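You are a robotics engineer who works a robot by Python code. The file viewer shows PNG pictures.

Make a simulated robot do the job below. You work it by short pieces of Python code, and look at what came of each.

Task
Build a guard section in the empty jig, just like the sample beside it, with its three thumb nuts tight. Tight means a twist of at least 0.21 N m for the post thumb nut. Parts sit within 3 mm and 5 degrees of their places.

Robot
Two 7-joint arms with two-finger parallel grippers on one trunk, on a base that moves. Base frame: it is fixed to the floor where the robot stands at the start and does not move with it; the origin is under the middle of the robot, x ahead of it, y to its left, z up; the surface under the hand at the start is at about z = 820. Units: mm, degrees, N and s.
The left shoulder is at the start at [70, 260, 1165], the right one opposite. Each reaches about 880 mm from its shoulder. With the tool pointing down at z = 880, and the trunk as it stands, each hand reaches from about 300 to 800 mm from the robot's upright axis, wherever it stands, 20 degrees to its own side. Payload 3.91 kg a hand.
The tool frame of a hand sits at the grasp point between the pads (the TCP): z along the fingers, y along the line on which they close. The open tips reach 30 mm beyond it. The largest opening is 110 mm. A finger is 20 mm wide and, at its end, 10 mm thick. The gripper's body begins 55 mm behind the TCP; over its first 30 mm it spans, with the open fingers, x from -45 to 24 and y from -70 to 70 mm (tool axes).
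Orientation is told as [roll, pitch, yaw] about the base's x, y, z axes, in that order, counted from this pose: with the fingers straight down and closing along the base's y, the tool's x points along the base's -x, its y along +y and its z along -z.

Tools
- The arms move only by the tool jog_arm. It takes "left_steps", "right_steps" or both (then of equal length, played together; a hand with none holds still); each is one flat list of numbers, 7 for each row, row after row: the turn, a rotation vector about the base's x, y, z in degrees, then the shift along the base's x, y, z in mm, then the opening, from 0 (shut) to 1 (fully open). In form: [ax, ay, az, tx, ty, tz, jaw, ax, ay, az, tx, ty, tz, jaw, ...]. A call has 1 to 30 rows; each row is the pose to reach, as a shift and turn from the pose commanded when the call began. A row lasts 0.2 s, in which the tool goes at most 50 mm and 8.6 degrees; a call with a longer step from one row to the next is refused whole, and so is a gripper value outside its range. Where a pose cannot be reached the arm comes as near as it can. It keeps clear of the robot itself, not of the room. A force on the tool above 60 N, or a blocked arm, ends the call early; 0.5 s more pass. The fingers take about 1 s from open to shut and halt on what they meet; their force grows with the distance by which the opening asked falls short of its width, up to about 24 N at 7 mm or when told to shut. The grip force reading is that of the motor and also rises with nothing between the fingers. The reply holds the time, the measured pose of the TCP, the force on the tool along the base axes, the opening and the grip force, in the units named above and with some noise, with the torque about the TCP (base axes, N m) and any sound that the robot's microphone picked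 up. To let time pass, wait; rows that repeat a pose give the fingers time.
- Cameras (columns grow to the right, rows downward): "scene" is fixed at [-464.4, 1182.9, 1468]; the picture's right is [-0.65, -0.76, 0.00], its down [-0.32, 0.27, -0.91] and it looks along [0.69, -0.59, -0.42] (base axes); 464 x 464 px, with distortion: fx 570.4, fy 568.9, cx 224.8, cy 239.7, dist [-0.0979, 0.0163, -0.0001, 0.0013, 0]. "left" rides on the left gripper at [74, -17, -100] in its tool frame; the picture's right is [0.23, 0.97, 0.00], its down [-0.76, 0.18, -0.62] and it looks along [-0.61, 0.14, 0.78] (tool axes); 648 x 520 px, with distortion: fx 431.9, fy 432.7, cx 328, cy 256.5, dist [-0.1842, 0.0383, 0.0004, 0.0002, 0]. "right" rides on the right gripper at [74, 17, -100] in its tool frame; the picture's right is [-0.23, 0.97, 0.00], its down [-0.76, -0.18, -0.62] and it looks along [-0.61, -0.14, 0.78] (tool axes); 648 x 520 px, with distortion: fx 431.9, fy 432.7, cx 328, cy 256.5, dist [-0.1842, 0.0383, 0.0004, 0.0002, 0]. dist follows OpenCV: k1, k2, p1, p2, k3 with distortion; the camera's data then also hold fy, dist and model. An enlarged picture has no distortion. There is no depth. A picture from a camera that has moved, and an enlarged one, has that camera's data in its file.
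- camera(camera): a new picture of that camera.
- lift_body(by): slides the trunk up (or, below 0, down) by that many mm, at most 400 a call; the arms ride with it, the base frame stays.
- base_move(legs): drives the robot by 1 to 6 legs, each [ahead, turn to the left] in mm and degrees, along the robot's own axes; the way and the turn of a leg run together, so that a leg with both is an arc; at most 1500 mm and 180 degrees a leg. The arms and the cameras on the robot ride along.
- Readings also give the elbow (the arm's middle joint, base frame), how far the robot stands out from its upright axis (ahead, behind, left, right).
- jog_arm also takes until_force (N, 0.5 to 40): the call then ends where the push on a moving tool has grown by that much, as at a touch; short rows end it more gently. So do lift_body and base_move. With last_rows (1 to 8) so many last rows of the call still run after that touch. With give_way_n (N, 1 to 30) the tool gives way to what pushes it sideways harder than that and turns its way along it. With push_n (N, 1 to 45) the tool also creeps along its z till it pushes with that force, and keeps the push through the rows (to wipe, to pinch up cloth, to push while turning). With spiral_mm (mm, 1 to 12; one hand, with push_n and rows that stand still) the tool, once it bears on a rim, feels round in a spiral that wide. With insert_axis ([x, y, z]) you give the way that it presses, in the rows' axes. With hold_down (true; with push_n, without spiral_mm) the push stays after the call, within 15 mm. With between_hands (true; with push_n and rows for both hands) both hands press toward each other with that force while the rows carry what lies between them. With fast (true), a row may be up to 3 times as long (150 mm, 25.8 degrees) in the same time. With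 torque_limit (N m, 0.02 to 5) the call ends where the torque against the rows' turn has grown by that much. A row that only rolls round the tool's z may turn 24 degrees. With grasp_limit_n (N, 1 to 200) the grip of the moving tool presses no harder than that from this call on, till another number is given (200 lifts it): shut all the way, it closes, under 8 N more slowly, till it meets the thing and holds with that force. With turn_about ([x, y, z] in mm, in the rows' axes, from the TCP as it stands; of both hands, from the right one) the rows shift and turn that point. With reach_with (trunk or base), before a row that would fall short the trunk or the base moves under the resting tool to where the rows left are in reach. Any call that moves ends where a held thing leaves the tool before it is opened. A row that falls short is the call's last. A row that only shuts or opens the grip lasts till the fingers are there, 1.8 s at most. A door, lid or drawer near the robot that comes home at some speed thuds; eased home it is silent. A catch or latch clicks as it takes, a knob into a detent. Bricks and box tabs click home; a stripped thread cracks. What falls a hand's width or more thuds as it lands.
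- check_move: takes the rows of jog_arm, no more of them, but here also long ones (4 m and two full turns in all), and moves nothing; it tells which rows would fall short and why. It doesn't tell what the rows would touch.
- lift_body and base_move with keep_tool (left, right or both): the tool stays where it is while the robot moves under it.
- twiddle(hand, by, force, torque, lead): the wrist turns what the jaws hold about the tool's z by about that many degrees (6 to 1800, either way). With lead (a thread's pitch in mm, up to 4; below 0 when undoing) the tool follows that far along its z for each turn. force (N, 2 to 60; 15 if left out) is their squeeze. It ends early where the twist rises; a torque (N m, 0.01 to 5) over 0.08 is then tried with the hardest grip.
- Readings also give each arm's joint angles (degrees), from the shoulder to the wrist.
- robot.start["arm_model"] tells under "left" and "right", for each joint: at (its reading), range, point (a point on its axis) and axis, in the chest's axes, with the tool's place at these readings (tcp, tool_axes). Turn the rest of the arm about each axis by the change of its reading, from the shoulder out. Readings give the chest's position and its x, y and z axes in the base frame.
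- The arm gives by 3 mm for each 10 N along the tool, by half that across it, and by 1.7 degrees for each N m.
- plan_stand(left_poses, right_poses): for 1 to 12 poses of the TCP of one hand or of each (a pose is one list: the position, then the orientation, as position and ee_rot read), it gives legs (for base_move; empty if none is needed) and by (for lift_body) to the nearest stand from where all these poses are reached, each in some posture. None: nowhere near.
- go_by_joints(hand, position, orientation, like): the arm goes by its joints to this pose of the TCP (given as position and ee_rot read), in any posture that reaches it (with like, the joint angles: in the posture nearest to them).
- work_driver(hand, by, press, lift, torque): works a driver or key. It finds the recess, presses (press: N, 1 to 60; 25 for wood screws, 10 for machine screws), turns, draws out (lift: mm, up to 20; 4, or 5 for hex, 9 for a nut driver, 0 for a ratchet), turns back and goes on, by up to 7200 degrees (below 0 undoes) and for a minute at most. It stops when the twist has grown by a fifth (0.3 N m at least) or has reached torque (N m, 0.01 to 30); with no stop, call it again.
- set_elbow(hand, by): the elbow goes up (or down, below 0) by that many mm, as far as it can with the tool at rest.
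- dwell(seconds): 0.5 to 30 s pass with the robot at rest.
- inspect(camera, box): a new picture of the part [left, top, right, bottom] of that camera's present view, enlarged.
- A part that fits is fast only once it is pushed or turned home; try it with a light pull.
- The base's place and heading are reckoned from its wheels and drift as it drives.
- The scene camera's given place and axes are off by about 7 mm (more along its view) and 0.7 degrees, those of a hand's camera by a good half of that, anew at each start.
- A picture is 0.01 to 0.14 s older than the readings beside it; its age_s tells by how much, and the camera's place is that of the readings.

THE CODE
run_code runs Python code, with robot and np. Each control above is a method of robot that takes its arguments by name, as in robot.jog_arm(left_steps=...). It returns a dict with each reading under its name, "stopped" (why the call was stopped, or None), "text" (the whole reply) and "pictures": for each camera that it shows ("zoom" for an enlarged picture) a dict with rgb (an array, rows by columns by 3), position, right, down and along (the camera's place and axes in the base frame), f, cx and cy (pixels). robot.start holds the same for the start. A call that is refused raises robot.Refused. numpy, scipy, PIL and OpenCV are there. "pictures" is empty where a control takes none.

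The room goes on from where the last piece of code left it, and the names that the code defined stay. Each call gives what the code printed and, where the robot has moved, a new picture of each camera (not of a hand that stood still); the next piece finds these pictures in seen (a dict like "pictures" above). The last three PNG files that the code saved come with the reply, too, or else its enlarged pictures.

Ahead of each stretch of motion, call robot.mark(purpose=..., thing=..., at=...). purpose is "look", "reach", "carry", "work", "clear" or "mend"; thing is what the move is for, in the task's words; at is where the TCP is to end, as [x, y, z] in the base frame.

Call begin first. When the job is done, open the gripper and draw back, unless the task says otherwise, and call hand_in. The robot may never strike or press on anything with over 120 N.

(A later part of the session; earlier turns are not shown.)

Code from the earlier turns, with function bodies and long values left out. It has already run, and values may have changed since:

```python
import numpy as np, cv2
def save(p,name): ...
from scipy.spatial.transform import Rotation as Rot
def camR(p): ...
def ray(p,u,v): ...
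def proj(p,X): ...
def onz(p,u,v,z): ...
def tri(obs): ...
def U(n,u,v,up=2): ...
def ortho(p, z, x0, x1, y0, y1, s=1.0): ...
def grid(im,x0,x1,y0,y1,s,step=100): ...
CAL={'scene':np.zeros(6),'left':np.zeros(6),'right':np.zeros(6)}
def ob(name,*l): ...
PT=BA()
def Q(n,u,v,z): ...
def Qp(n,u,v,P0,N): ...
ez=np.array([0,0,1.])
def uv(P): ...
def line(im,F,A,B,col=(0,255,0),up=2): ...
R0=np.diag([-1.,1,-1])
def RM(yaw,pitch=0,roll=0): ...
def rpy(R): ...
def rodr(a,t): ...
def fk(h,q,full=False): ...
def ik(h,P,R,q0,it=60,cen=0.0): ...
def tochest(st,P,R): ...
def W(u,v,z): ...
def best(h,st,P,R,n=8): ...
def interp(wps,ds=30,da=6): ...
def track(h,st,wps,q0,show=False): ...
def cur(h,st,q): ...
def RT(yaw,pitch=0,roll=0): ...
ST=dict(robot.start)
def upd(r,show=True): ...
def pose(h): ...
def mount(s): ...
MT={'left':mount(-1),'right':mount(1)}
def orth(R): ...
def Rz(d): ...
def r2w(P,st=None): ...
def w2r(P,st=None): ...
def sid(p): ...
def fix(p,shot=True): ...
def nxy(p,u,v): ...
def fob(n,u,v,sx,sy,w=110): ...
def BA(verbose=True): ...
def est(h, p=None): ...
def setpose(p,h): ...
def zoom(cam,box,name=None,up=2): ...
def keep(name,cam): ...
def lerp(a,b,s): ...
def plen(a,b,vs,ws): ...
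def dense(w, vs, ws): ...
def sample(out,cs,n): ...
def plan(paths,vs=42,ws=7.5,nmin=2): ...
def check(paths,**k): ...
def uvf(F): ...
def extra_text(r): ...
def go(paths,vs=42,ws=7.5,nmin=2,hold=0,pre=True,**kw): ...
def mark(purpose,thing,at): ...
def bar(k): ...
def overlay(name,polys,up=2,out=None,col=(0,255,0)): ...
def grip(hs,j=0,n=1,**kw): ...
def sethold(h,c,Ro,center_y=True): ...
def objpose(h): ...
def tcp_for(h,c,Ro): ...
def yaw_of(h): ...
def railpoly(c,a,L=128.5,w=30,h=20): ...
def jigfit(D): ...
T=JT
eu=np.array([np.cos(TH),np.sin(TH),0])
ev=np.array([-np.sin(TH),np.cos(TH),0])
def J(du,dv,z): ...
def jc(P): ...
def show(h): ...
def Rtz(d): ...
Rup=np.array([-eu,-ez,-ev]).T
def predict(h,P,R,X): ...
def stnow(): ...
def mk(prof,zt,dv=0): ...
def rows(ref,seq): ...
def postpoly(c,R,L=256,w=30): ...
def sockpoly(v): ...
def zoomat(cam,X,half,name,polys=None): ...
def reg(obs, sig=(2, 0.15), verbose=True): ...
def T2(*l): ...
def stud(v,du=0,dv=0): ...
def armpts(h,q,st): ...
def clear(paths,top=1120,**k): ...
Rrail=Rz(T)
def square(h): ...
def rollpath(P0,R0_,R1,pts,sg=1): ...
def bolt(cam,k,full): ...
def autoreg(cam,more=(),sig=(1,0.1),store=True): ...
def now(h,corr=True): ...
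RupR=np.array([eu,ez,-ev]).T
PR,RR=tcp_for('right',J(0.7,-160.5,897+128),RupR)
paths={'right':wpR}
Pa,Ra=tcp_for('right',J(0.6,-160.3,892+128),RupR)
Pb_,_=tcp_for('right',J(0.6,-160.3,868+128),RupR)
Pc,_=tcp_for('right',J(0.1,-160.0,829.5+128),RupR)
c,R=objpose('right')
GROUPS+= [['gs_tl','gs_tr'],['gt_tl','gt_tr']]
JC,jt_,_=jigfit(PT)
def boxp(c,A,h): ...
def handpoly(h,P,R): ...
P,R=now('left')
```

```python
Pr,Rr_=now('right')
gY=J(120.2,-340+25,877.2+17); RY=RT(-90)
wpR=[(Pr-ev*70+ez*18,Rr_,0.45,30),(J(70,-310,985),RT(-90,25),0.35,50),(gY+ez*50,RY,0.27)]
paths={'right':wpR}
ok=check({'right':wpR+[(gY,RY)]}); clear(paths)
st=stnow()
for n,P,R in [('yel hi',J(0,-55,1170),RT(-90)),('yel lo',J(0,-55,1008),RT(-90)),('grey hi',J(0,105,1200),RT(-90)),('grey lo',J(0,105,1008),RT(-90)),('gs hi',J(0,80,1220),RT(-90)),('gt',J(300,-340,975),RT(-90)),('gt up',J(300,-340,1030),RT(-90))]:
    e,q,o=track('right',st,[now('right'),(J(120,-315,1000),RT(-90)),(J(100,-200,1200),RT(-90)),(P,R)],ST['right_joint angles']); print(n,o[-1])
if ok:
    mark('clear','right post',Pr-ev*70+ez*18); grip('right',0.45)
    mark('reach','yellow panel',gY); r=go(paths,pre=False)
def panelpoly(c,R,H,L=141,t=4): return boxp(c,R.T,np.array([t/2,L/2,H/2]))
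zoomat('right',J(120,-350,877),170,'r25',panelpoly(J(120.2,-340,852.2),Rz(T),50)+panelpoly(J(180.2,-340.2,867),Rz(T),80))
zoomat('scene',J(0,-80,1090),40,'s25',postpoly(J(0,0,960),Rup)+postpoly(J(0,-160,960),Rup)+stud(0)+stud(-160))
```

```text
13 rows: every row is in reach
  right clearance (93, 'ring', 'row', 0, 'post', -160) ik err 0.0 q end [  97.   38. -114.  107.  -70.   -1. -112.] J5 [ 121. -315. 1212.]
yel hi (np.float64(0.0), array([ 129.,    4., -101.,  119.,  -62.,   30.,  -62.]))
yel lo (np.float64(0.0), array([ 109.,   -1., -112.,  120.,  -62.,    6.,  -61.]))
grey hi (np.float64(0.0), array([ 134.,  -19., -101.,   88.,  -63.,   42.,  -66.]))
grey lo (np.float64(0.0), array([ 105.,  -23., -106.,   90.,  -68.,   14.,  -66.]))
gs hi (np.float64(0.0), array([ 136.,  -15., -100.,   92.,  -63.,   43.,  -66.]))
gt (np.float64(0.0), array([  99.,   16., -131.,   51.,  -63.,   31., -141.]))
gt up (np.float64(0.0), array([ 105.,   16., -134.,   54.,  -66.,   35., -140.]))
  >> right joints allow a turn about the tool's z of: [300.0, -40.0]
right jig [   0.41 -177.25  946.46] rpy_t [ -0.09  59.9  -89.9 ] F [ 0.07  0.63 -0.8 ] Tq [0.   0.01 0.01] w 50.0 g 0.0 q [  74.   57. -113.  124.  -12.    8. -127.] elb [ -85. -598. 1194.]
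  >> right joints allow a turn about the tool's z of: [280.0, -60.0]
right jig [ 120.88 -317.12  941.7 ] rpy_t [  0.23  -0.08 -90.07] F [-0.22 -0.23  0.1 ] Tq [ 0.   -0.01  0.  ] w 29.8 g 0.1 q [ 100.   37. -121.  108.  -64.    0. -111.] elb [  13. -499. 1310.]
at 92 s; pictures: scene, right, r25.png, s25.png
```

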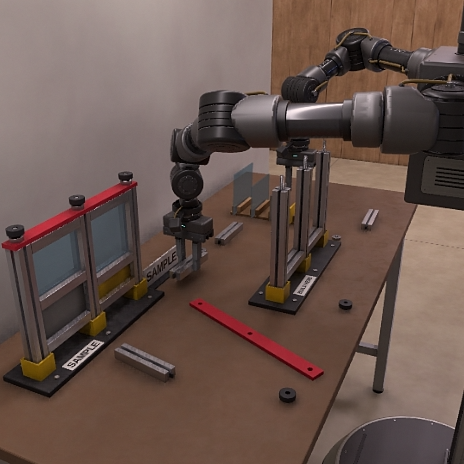

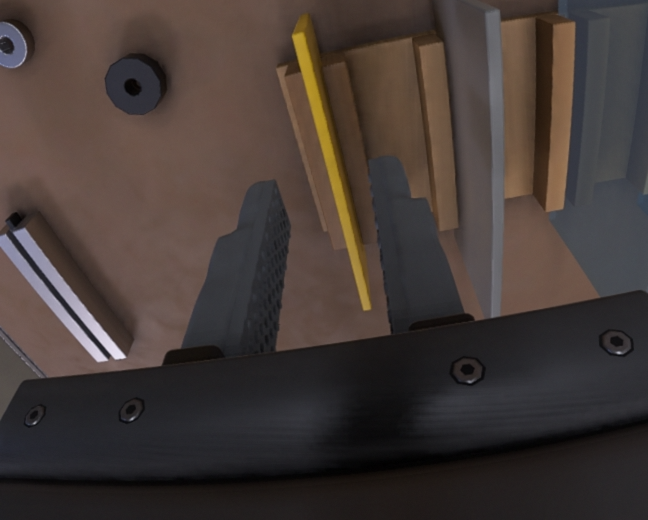

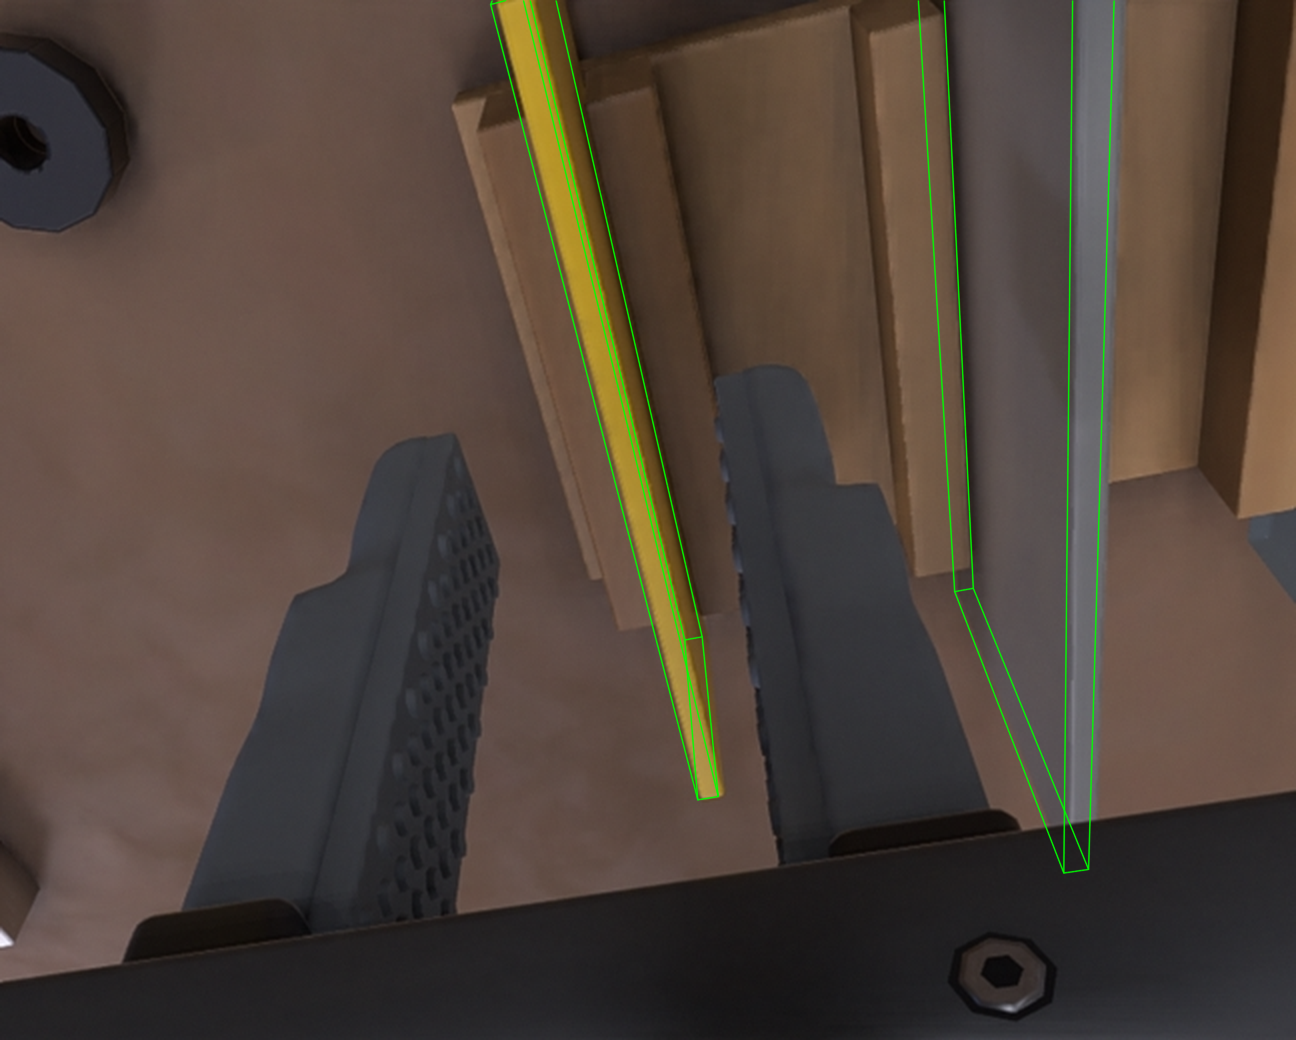

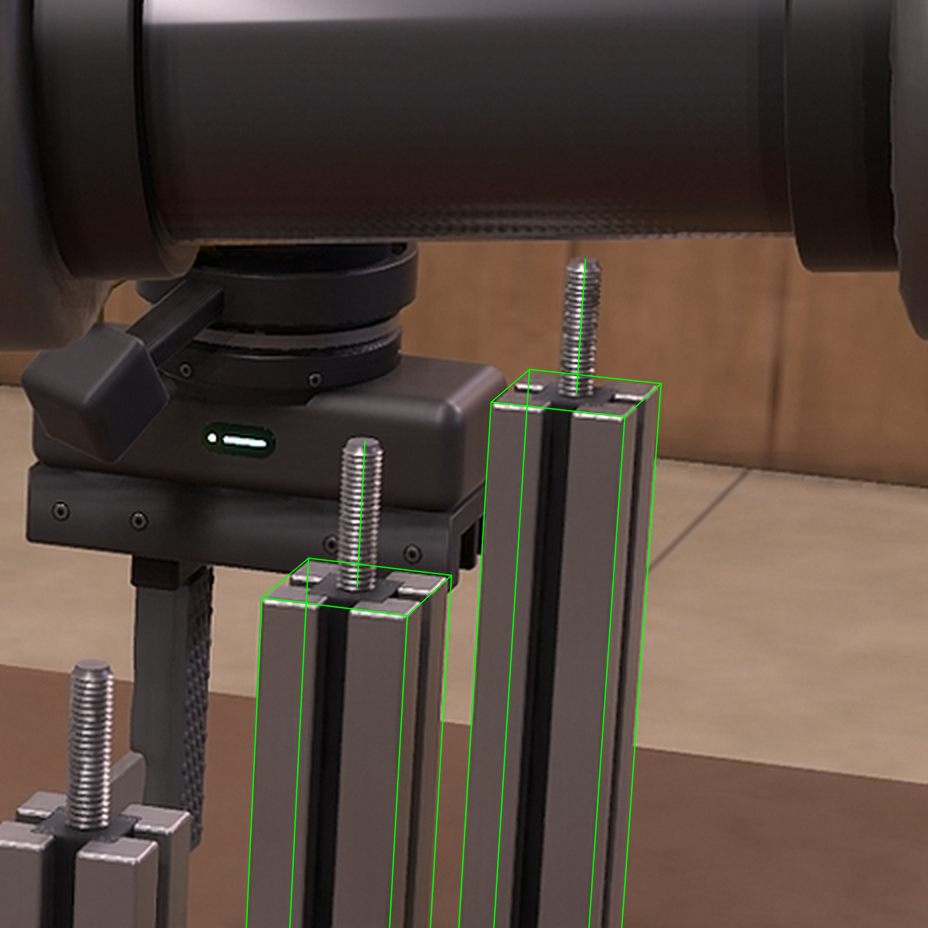

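```python
zoom('right',[0,0,200,370],'r25b'); zoom('right',[430,0,648,230],'r25c')
gY=J(120.5,-315,877.2+17)
mark('reach','yellow panel',gY)
r=go({'right':[(gY,RY,0.22)]},vs=20); r=grip('right')
sethold('right',J(120.5,-340,852.2),Rz(T+yaw_of('right'))); square('right'); keep('R26','right')
P0,R0_=now('right')
Pt,Rt=tcp_for('right',J(0,-80,1099+25),Rrail)
mark('carry','yellow panel',Pt)
r=go({'right':[(P0+ez*35,None)]},vs=9)
```

```text
4 rows: every row is in reach
  >> right joints allow a turn about the tool's z of: [290.0, -60.0]
right jig [ 119.18 -313.86  893.38] rpy_t [  0.21  -0.06 -90.09] F [-0.59  0.16 -0.5 ] Tq [-0.04  0.01 -0.06] w 24.9 g 0.1 q [  94.   35. -122.  104.  -61.   -4. -113.] elb [  20. -493. 1277.]
  >> right joints allow a turn about the tool's z of: [290.0, -60.0]
right jig [ 119.59 -314.22  895.7 ] rpy_t [  0.2   -0.07 -90.06] F [-0.71 -0.11  1.  ] Tq [0.   0.01 0.02] w 3.8 g 24.1 q [  94.   35. -122.  104.  -61.   -4. -113.] elb [  24. -490. 1277.]
right object in tool [-25.72   0.    43.53]
7 rows: every row is in reach
  >> right joints allow a turn about the tool's z of: [280.0, -60.0]
right jig [ 119.61 -314.11  930.31] rpy_t [  0.18  -0.03 -90.1 ] F [-0.17 -0.36 -0.1 ] Tq [ 0.02 -0.02 -0.01] w 3.8 g 24.0 q [  98.   36. -120.  107.  -64.   -1. -111.] elb [  18. -500. 1299.]
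at 96 s; pictures: scene, right, r25b.png, r25c.png
```

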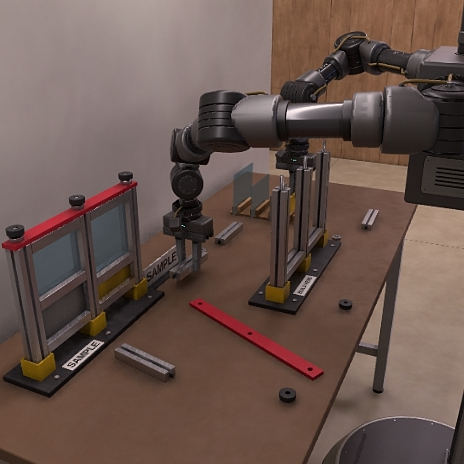

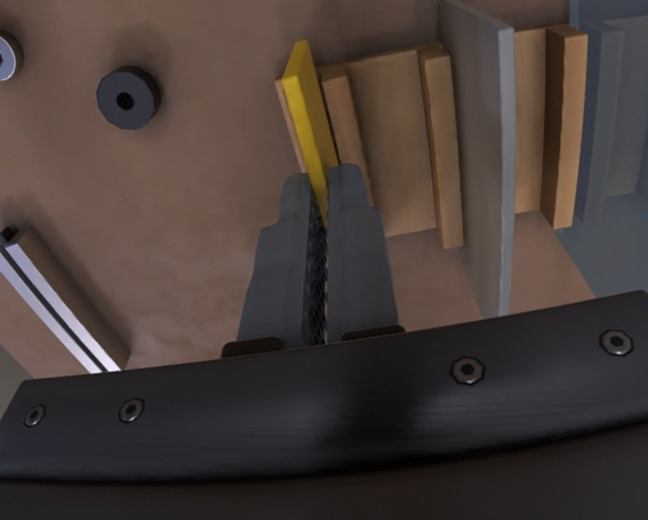

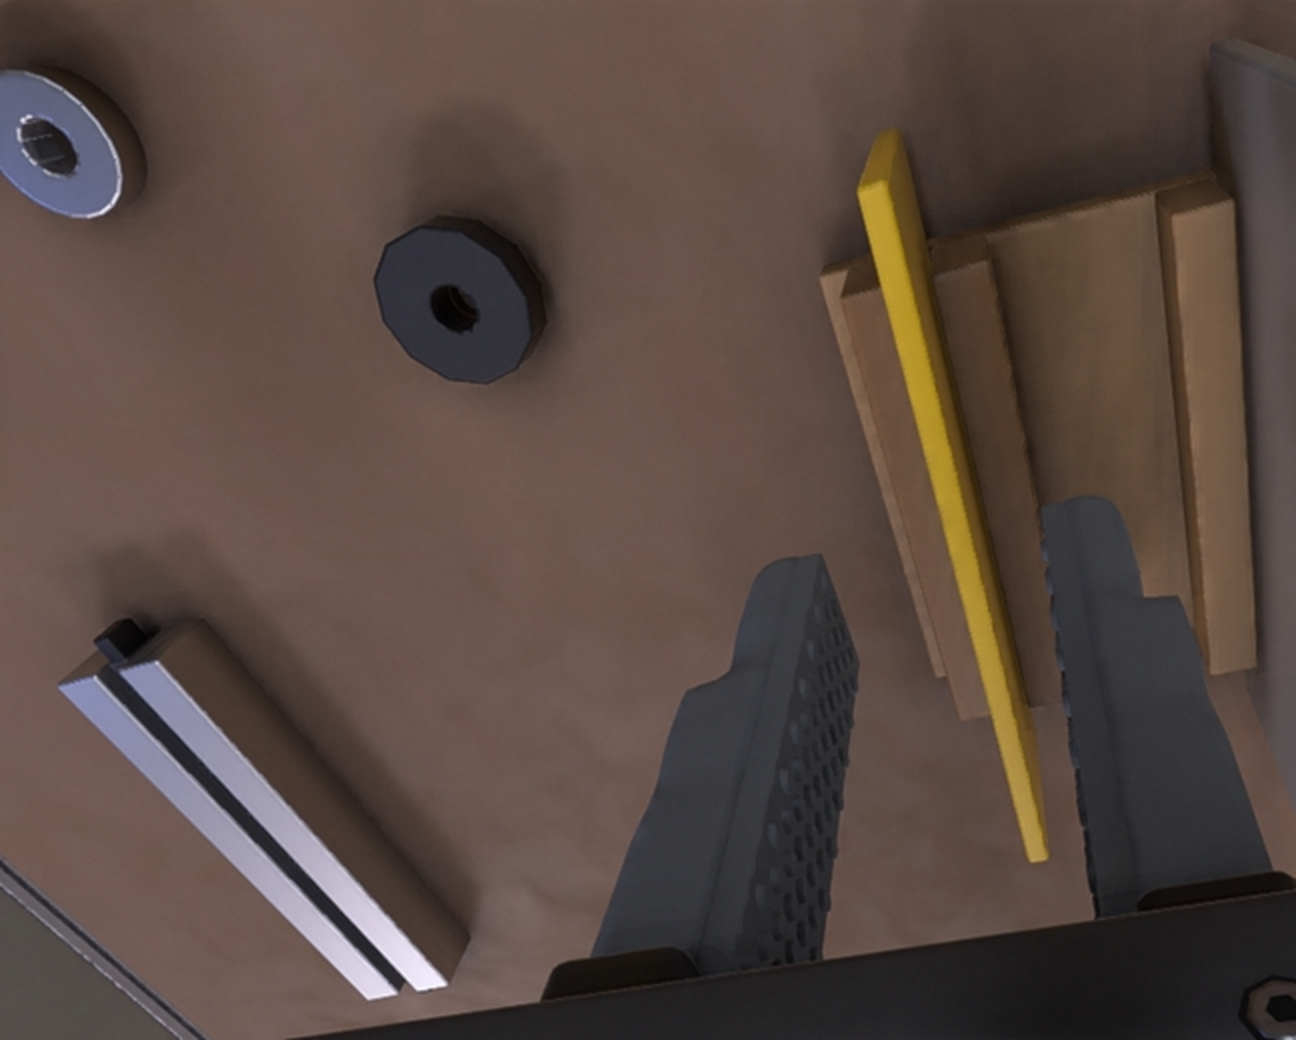

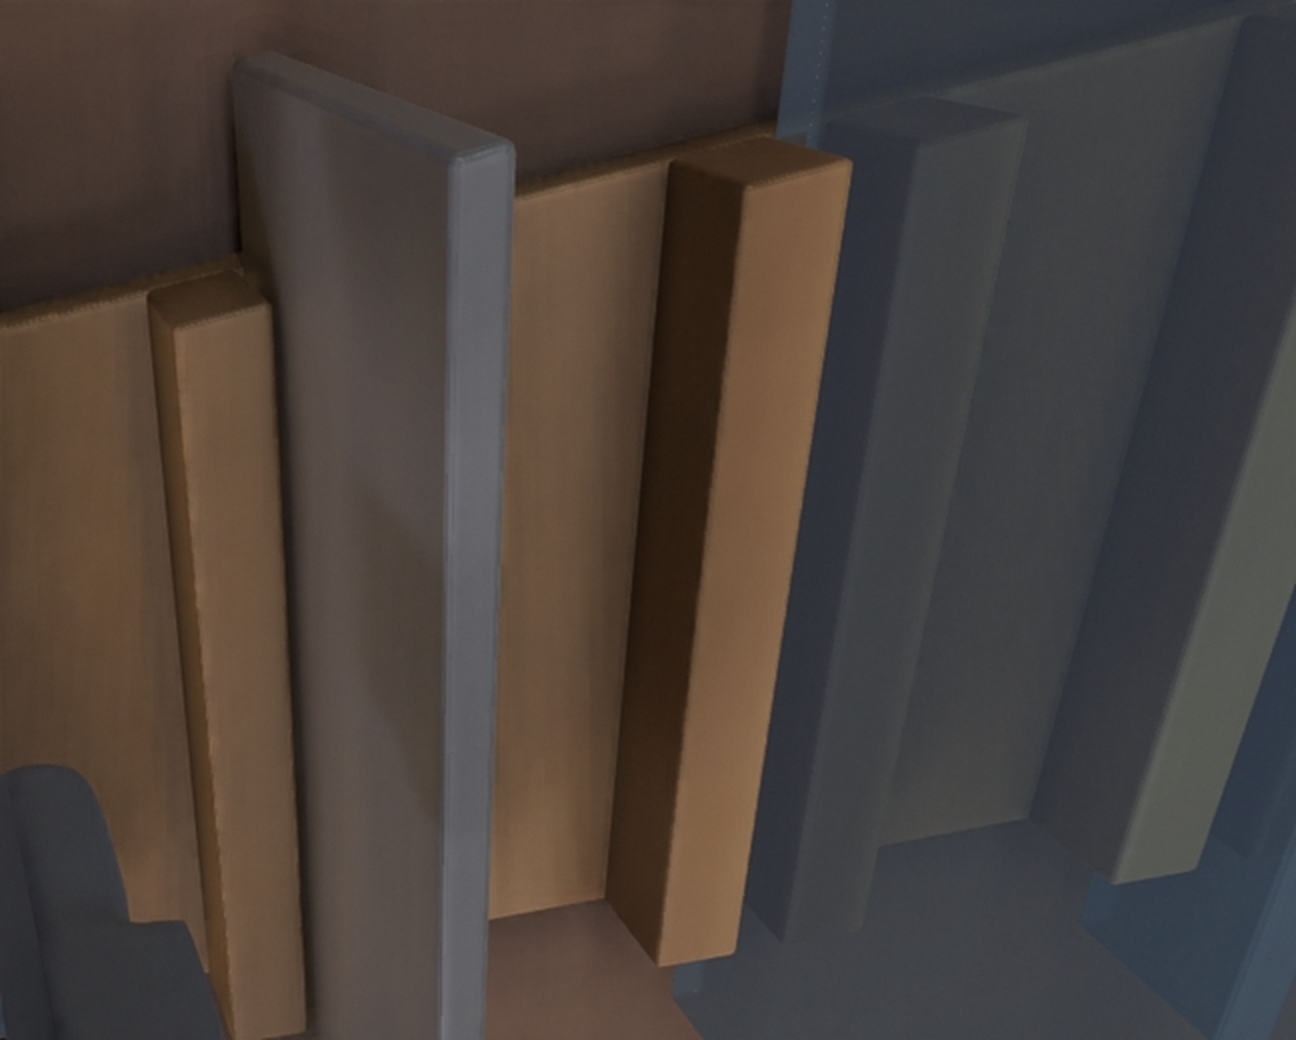

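```python
ob('wB',('r25b',48,146)); ob('nB',('r25b',454,308)); ob('yel_tl',('r25b',874,186)); ob('yel_tr',('r25b',1037,860)); ob('grey_tl',('r25c',482,153))
ob('Ri_ln',('r25b',60,686)); ob('Ri_lf',('r25b',158,661)); ob('Ri_rn',('r25b',367,999)); ob('Ri_rf',('r25b',446,987))
wp=[(J(118,-300,1030),RY,0,80),(J(85,-130,1175),RY,0,70),(Pt+ez*16+eu*25,Rt,0,20),(Pt,Rt,0)]
mark('carry','yellow panel',Pt)
clear({'right':wp}); r=go({'right':wp})
autoreg('right')
c,R=objpose('right'); print('panel',jc(c),np.degrees(Rot.from_matrix(Rz(-T)@R).as_rotvec()))
def slotpoly(v,du=0,dv=0):
    o=[[J(du+a,v+dv+b,1088) for a,b in [(-15,-15),(-3.3,-15),(-3.3,-7.5),(3.3,-7.5),(3.3,-15),(15,-15),(15,15),(3.3,15),(3.3,7.5),(-3.3,7.5),(-3.3,15),(-15,15),(-15,-15)]]]
    return o
zoom('right',[210,0,390,144],'r27'); overlay('r27',panelpoly(c,R,50)+slotpoly(0))
zoomat('scene',J(0,-80,1105),33,'s27',panelpoly(c,R,50)+slotpoly(0)+slotpoly(-160))
```

```text
right clearance (120, 'ring', 'row', 4, 'post', -160) ik err 0.0 q end [ 128.    4. -100.  119.  -64.   29.  -61.] J5 [ -33.  -72. 1425.]
13 rows: every row is in reach
  >> right joints allow a turn about the tool's z of: [230.0, -110.0]
right jig [  -0.07  -54.93 1168.28] rpy_t [ -0.09  -0.06 -89.58] F [-0.52  0.79 -0.8 ] Tq [ 0.04 -0.01  0.01] w 3.8 g 23.9 q [127.   4. -99. 119. -66.  29. -62.] elb [   1. -292. 1495.]
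  bolt bRf 63 [-0.26  0.83]
reg right shift uvz [ 0.14 -0.41  0.18] rot [-0.03  0.02  0.01] rms 0.01
panel [   0.22  -81.2  1125.01] [-0.03  0.07  0.43]
at 99 s; pictures: scene, right, r27.png, s27.png
```

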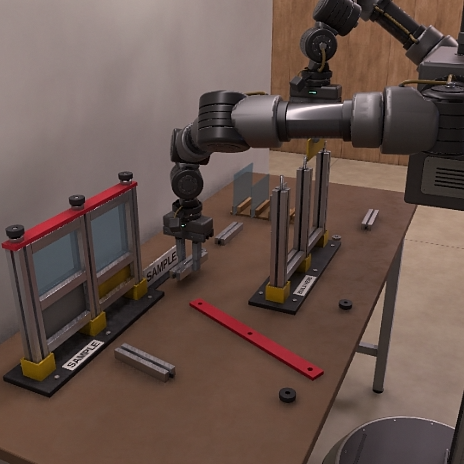

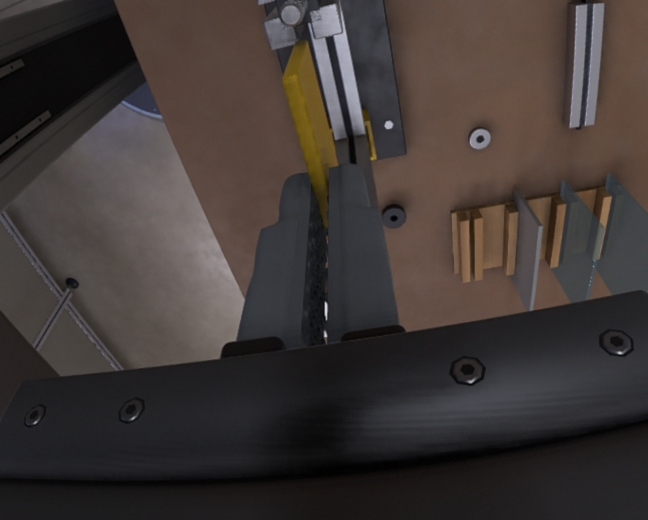

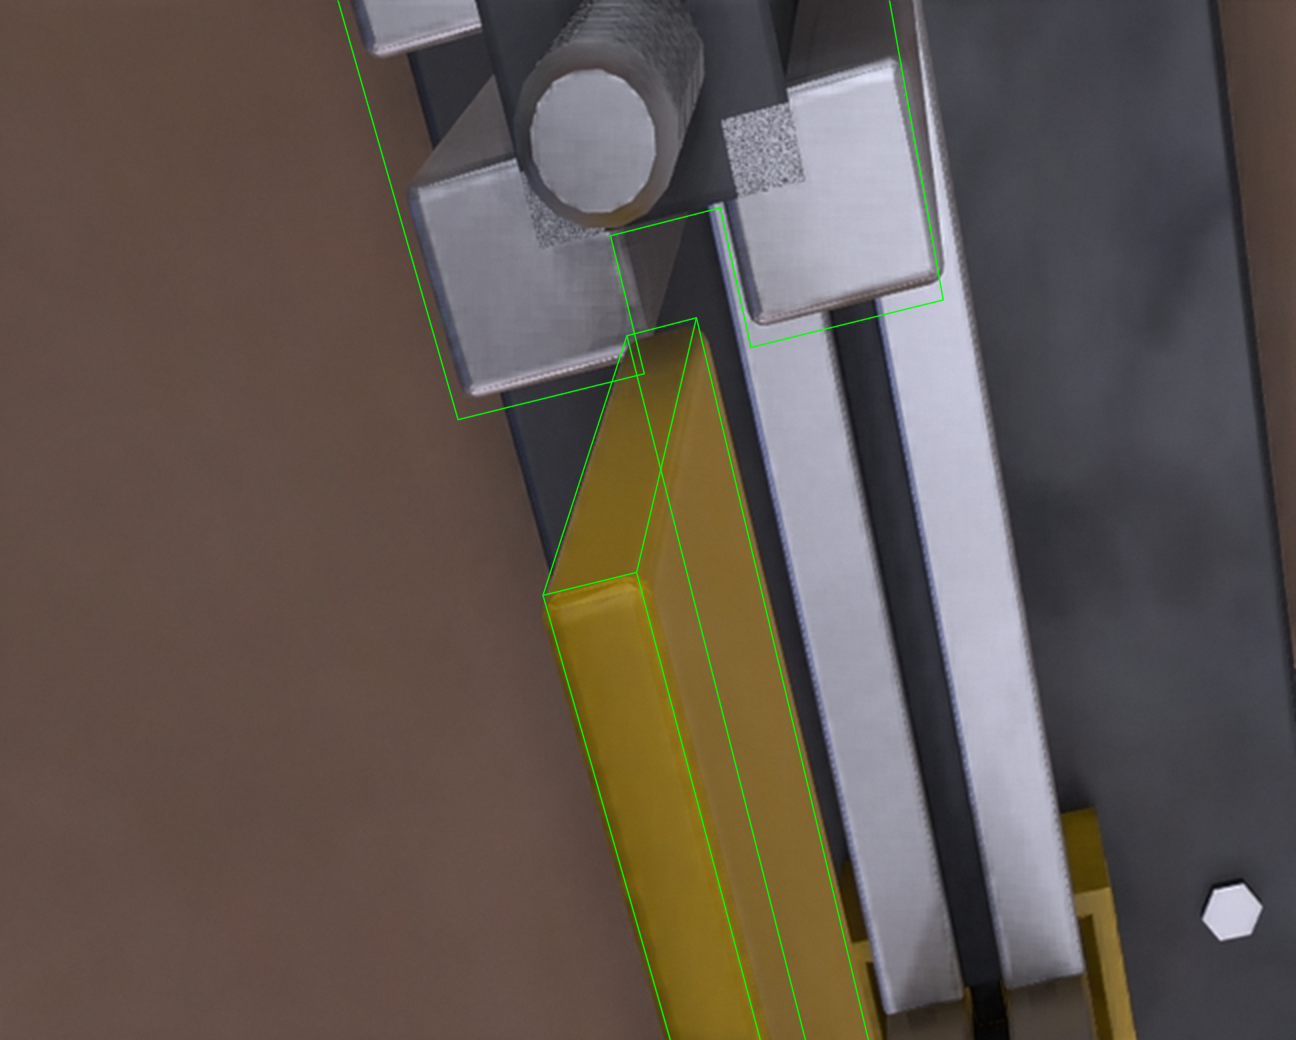

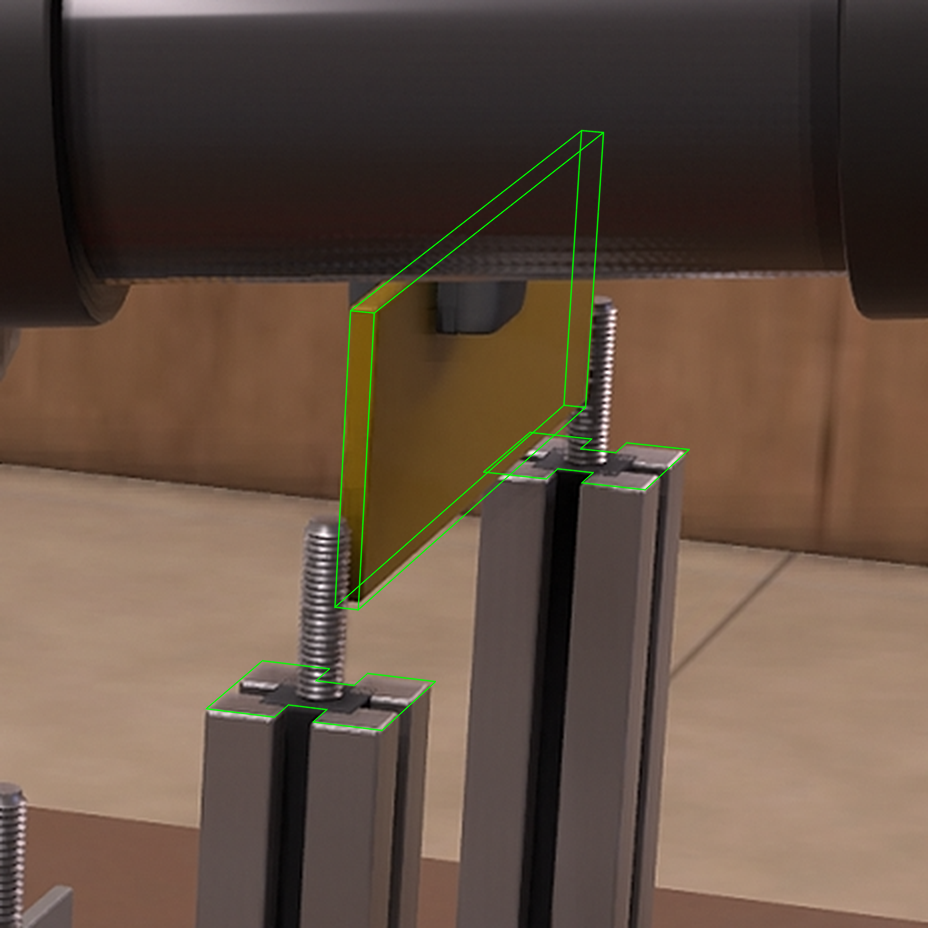

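```python
c,R=objpose('right'); sethold('right',J(0.15,-82.5,1125.3),R,False)
Pa,Ra=tcp_for('right',J(0,-80,1094+25),Rrail); Pb_,_=tcp_for('right',J(0,-80,1078+25),Rrail); Pc=Pb_.copy(); Pc[2]=1009
print(jc(Pa))
mark('work','yellow panel',Pc)
r=go({'right':[(Pa,Ra,0,1.5),(Pb_,Ra,0,0)]},vs=3,until_force=3)
if not r['stopped']:
    r=go({'right':[(Pc,Ra,0,0)]},vs=10,until_force=4)
c,R=objpose('right'); print('panel',jc(c))
zoomat('scene',J(0,-50,1060),50,'s28')
```

```text
right object in tool [-27.02  -0.08  43.24]
[   0.08  -52.93 1162.21]
10 rows: every row is in reach
  >> right joints allow a turn about the tool's z of: [230.0, -110.0]
right jig [   0.59  -52.21 1146.39] rpy_t [ -0.13  -0.18 -90.07] F [ 0.78 -0.47 -1.  ] Tq [-0.    0.02  0.01] w 3.8 g 24.1 q [ 125.    3. -100.  120.  -65.   26.  -61.] elb [  13. -285. 1477.]
16 rows: every row is in reach
  >> right joints allow a turn about the tool's z of: [230.0, -110.0]
right jig [   1.03  -53.2  1008.39] rpy_t [ -0.13  -0.08 -90.01] F [-0.92  0.64  0.8 ] Tq [-0.    0.02  0.03] w 3.8 g 24.0 q [ 109.   -2. -111.  120.  -62.    6.  -60.] elb [  56. -255. 1381.]
panel [  0.84 -80.27 965.18]
at 108 s; pictures: scene, right, s28.png
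```

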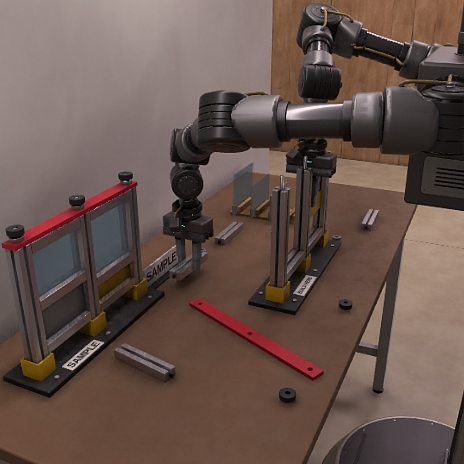

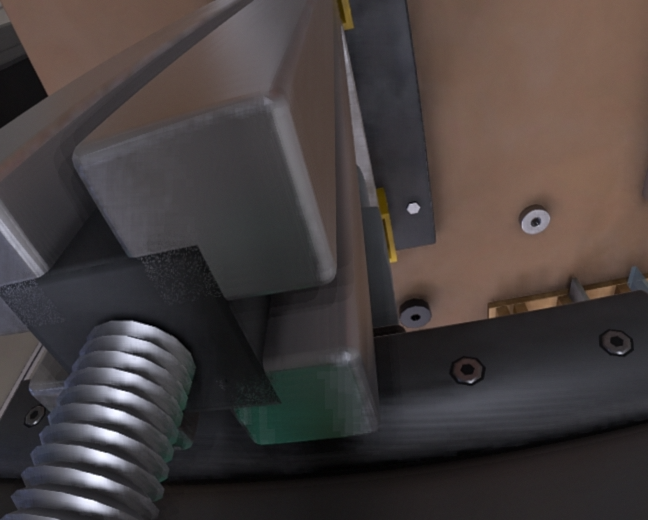

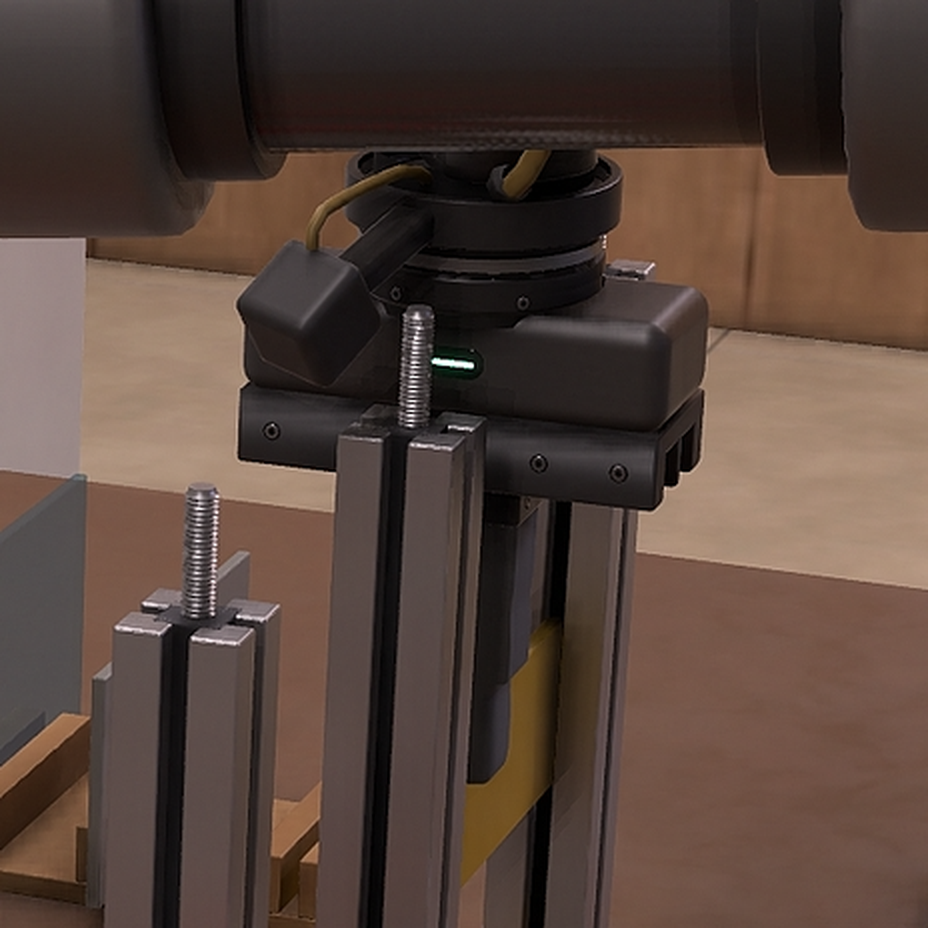

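```python
P0,R0_=now('right')
gG=J(180.5,-340.2-25,907+17); RG=RT(-270)
wp=[(P0+ez*150,R0_,0.2,35),(J(70,-130,1170),RT(-130),0.25,60),(J(150,-290,1090),RT(-215),0.27,60),(gG+ez*95,RT(-262),0.27,30),(gG+ez*50,RG,0.27)]
ok=check({'right':wp+[(gG,RG)]}); clear({'right':wp})
mark('clear','yellow panel',P0+ez*150)
r=grip('right',0.15)
zoomat('scene',J(0,-80,915),30,'s29',panelpoly(J(0,-80,907),Rrail,50))
```

```text
31 rows: every row is in reach
  right clearance (22, 'ring', 'row', 0, 'post', 0) ik err 0.0 q end [ 102.   38. -119.   92.  -68.    9.   54.] J5 [ 171. -358. 1241.]
  >> right joints allow a turn about the tool's z of: [230.0, -110.0]
right jig [   0.99  -53.98 1009.02] rpy_t [  0.12  -0.04 -90.01] F [-0.15  0.4  -0.4 ] Tq [-0.02 -0.01 -0.03] w 16.6 g 0.1 q [ 109.   -2. -111.  120.  -62.    6.  -60.] elb [  56. -255. 1381.]
at 109 s; pictures: scene, right, s29.png
```

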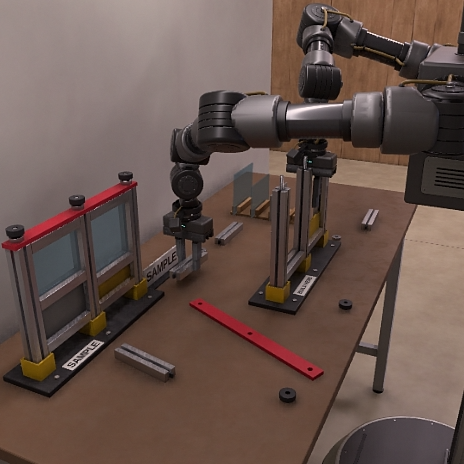

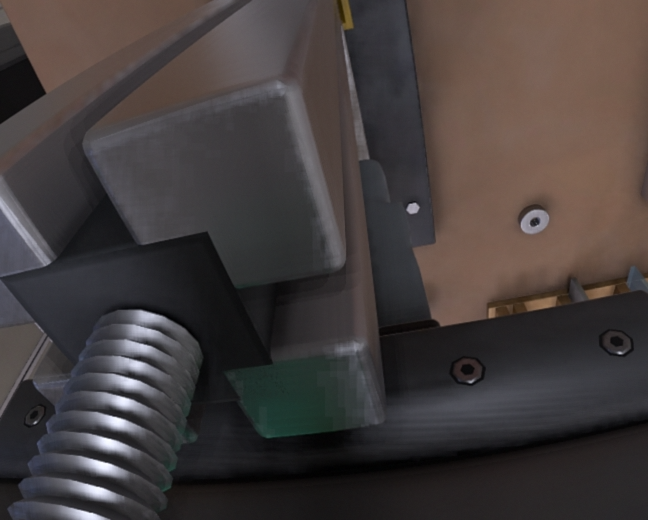

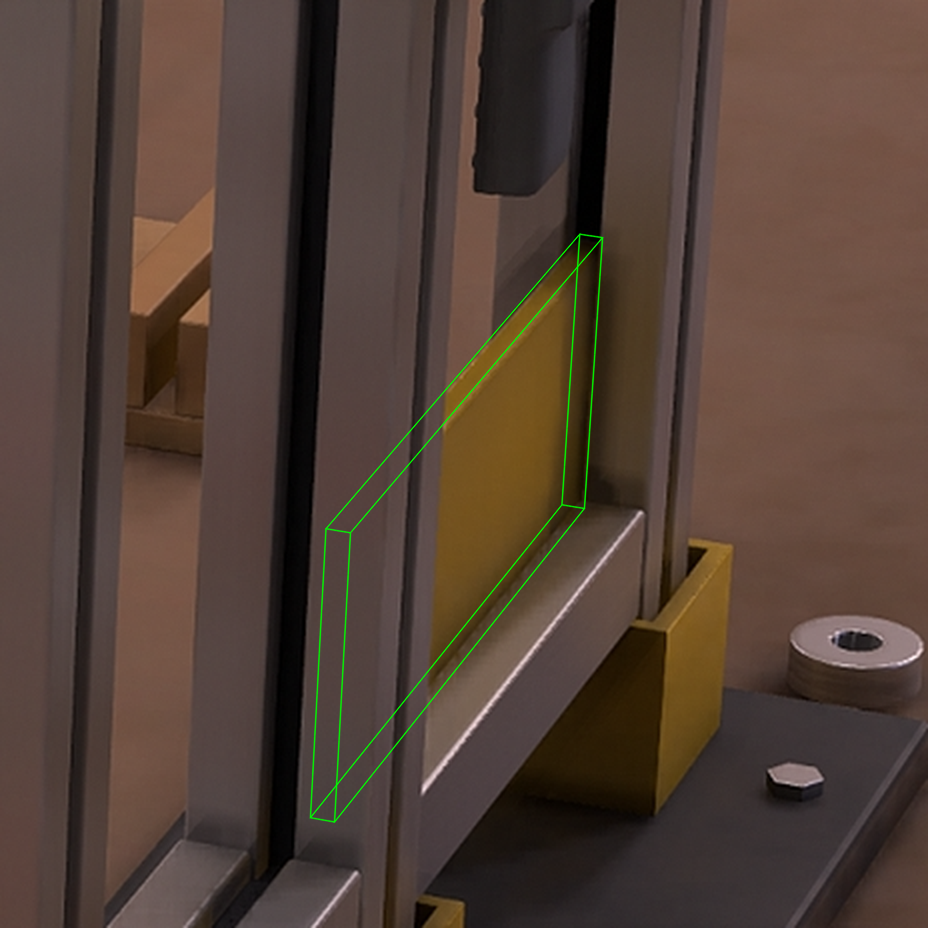

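```python
mark('reach','grey panel',gG)
r=go({'right':wp},vs=45,ws=8,pre=False)
zoomat('right',J(180,-330,907),170,'r30',panelpoly(J(180.2,-340.2,867),Rz(T),80)+panelpoly(J(240.5,-340.5,877),Rz(T),100))
```

```text
>> right joints allow a turn about the tool's z of: [120.0, -230.0]
right jig [ 178.12 -363.3   972.63] rpy_t [-0.1   0.11 89.88] F [ 1.45 -0.45 -0.3 ] Tq [-0.03  0.03  0.02] w 28.6 g 0.1 q [ 103.   38. -120.   93.  -68.    8.   55.] elb [  10. -507. 1323.]
at 115 s; pictures: scene, right, r30.png
```

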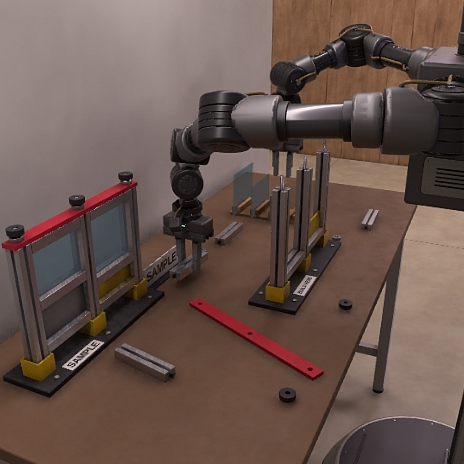

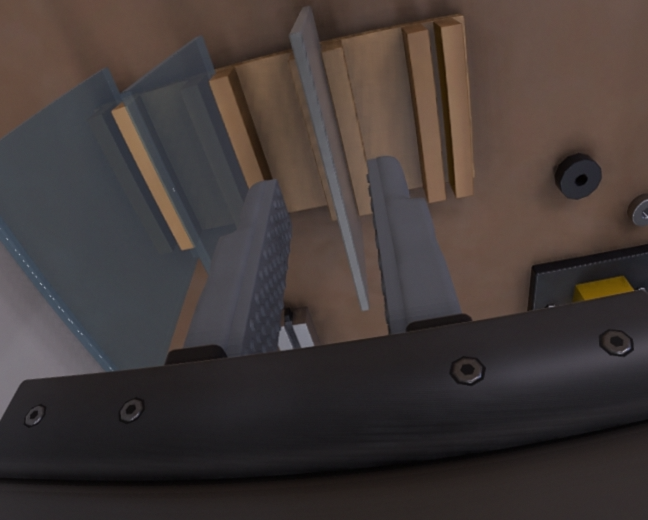

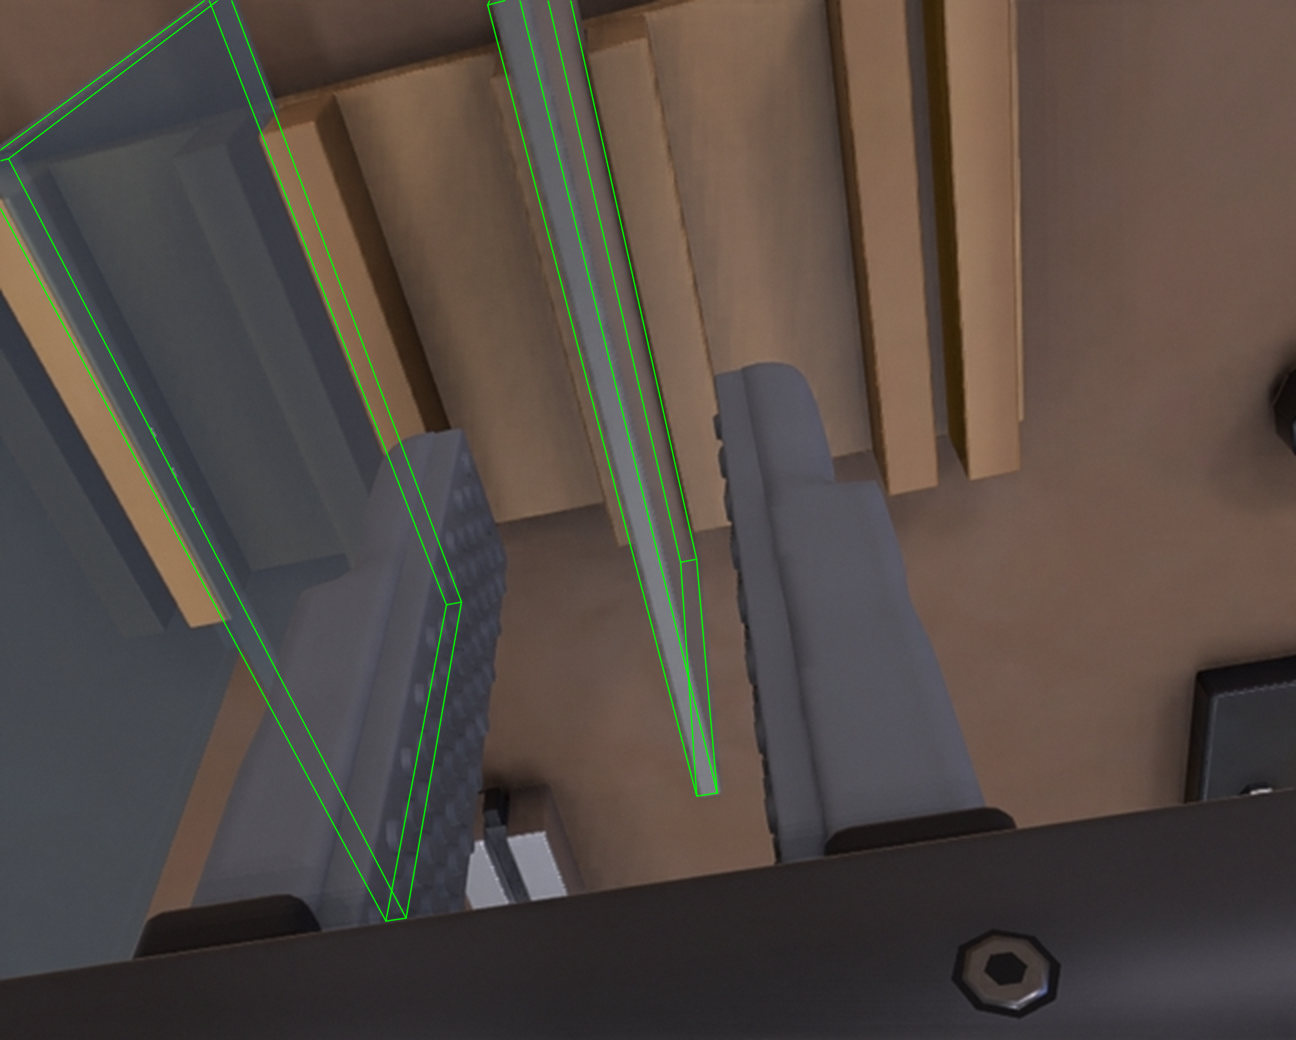

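```python
gG=J(180.2,-365.2,923)
mark('reach','grey panel',gG)
r=go({'right':[(gG,RG,0.22)]},vs=20); r=grip('right')
sethold('right',J(180.2,-340.2,867),Rz(T+yaw_of('right'))); square('right'); keep('R31','right')
P0,R0_=now('right')
Pt,Rt=tcp_for('right',J(0,80,1099+40),Rrail)
mark('carry','grey panel',Pt)
r=go({'right':[(P0+ez*32,None)]},vs=9)
assert ST['right_width']>3 and ST['right_grip_force']>20
wp=[(J(175,-355,1060),RG,0,70),(J(80,-110,1215),RG,0,80),(J(48,52,1220),Rt,0,35),(Pt+ez*16,Rt,0,14),(Pt,Rt,0)]
clear({'right':wp}); r=go({'right':wp})
autoreg('right')
c,R=objpose('right'); print('panel',jc(c),np.degrees(Rot.from_matrix(Rz(-T)@R).as_rotvec()))
zoom('right',[210,0,390,144],'r32'); overlay('r32',panelpoly(c,R,80)+slotpoly(0))
zoomat('scene',J(0,80,1110),40,'s32',panelpoly(c,R,80)+slotpoly(0)+slotpoly(160))
```

```text
4 rows: every row is in reach
  >> right joints allow a turn about the tool's z of: [120.0, -230.0]
right jig [ 180.87 -364.54  924.04] rpy_t [ 0.02  0.13 89.89] F [ 0.31 -0.03  0.3 ] Tq [-0.   -0.01  0.02] w 25.0 g 0.0 q [  97.   37. -120.   89.  -64.    6.   53.] elb [  14. -499. 1289.]
  >> right joints allow a turn about the tool's z of: [120.0, -230.0]
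right jig [ 180.68 -365.73  923.7 ] rpy_t [ 0.09  0.16 89.91] F [-0.67 -0.02 -0.1 ] Tq [ 0.01 -0.    0.01] w 4.1 g 24.0 q [  97.   37. -120.   89.  -64.    6.   52.] elb [  16. -501. 1285.]
right object in tool [-25.68   0.    56.63]
6 rows: every row is in reach
  >> right joints allow a turn about the tool's z of: [120.0, -230.0]
right jig [ 182.74 -365.58  954.74] rpy_t [ 0.11  0.16 89.92] F [ 0.08  0.41 -0.4 ] Tq [-0.04  0.04  0.01] w 4.0 g 23.8 q [ 100.   38. -119.   91.  -67.    7.   53.] elb [  14. -504. 1307.]
  right clearance (168, 'ring', 'row', 6, 'post', -160) ik err 0.0 q end [132. -11. -99.  99. -64.  38. 116.] J5 [ -43.   34. 1447.]
17 rows: every row is in reach
  >> right joints allow a turn about the tool's z of: [60.0, -220.0]
right jig [  -0.6    53.41 1197.69] rpy_t [ 0.01 -0.17 89.88] F [-0.34 -0.5  -1.1 ] Tq [-0.03 -0.01 -0.03] w 4.0 g 24.7 q [130. -11. -96.  99. -69.  36. 115.] elb [ -19. -197. 1499.]
  bolt bLn 62 [1.22 0.73]
reg right shift uvz [-0.68 -0.36 -0.11] rot [0.04 0.05 0.01] rms 0.03
panel [  -1.43   78.81 1140.95] [ 0.29  0.07 -0.1 ]
at 122 s; pictures: scene, right, r32.png, s32.png
```

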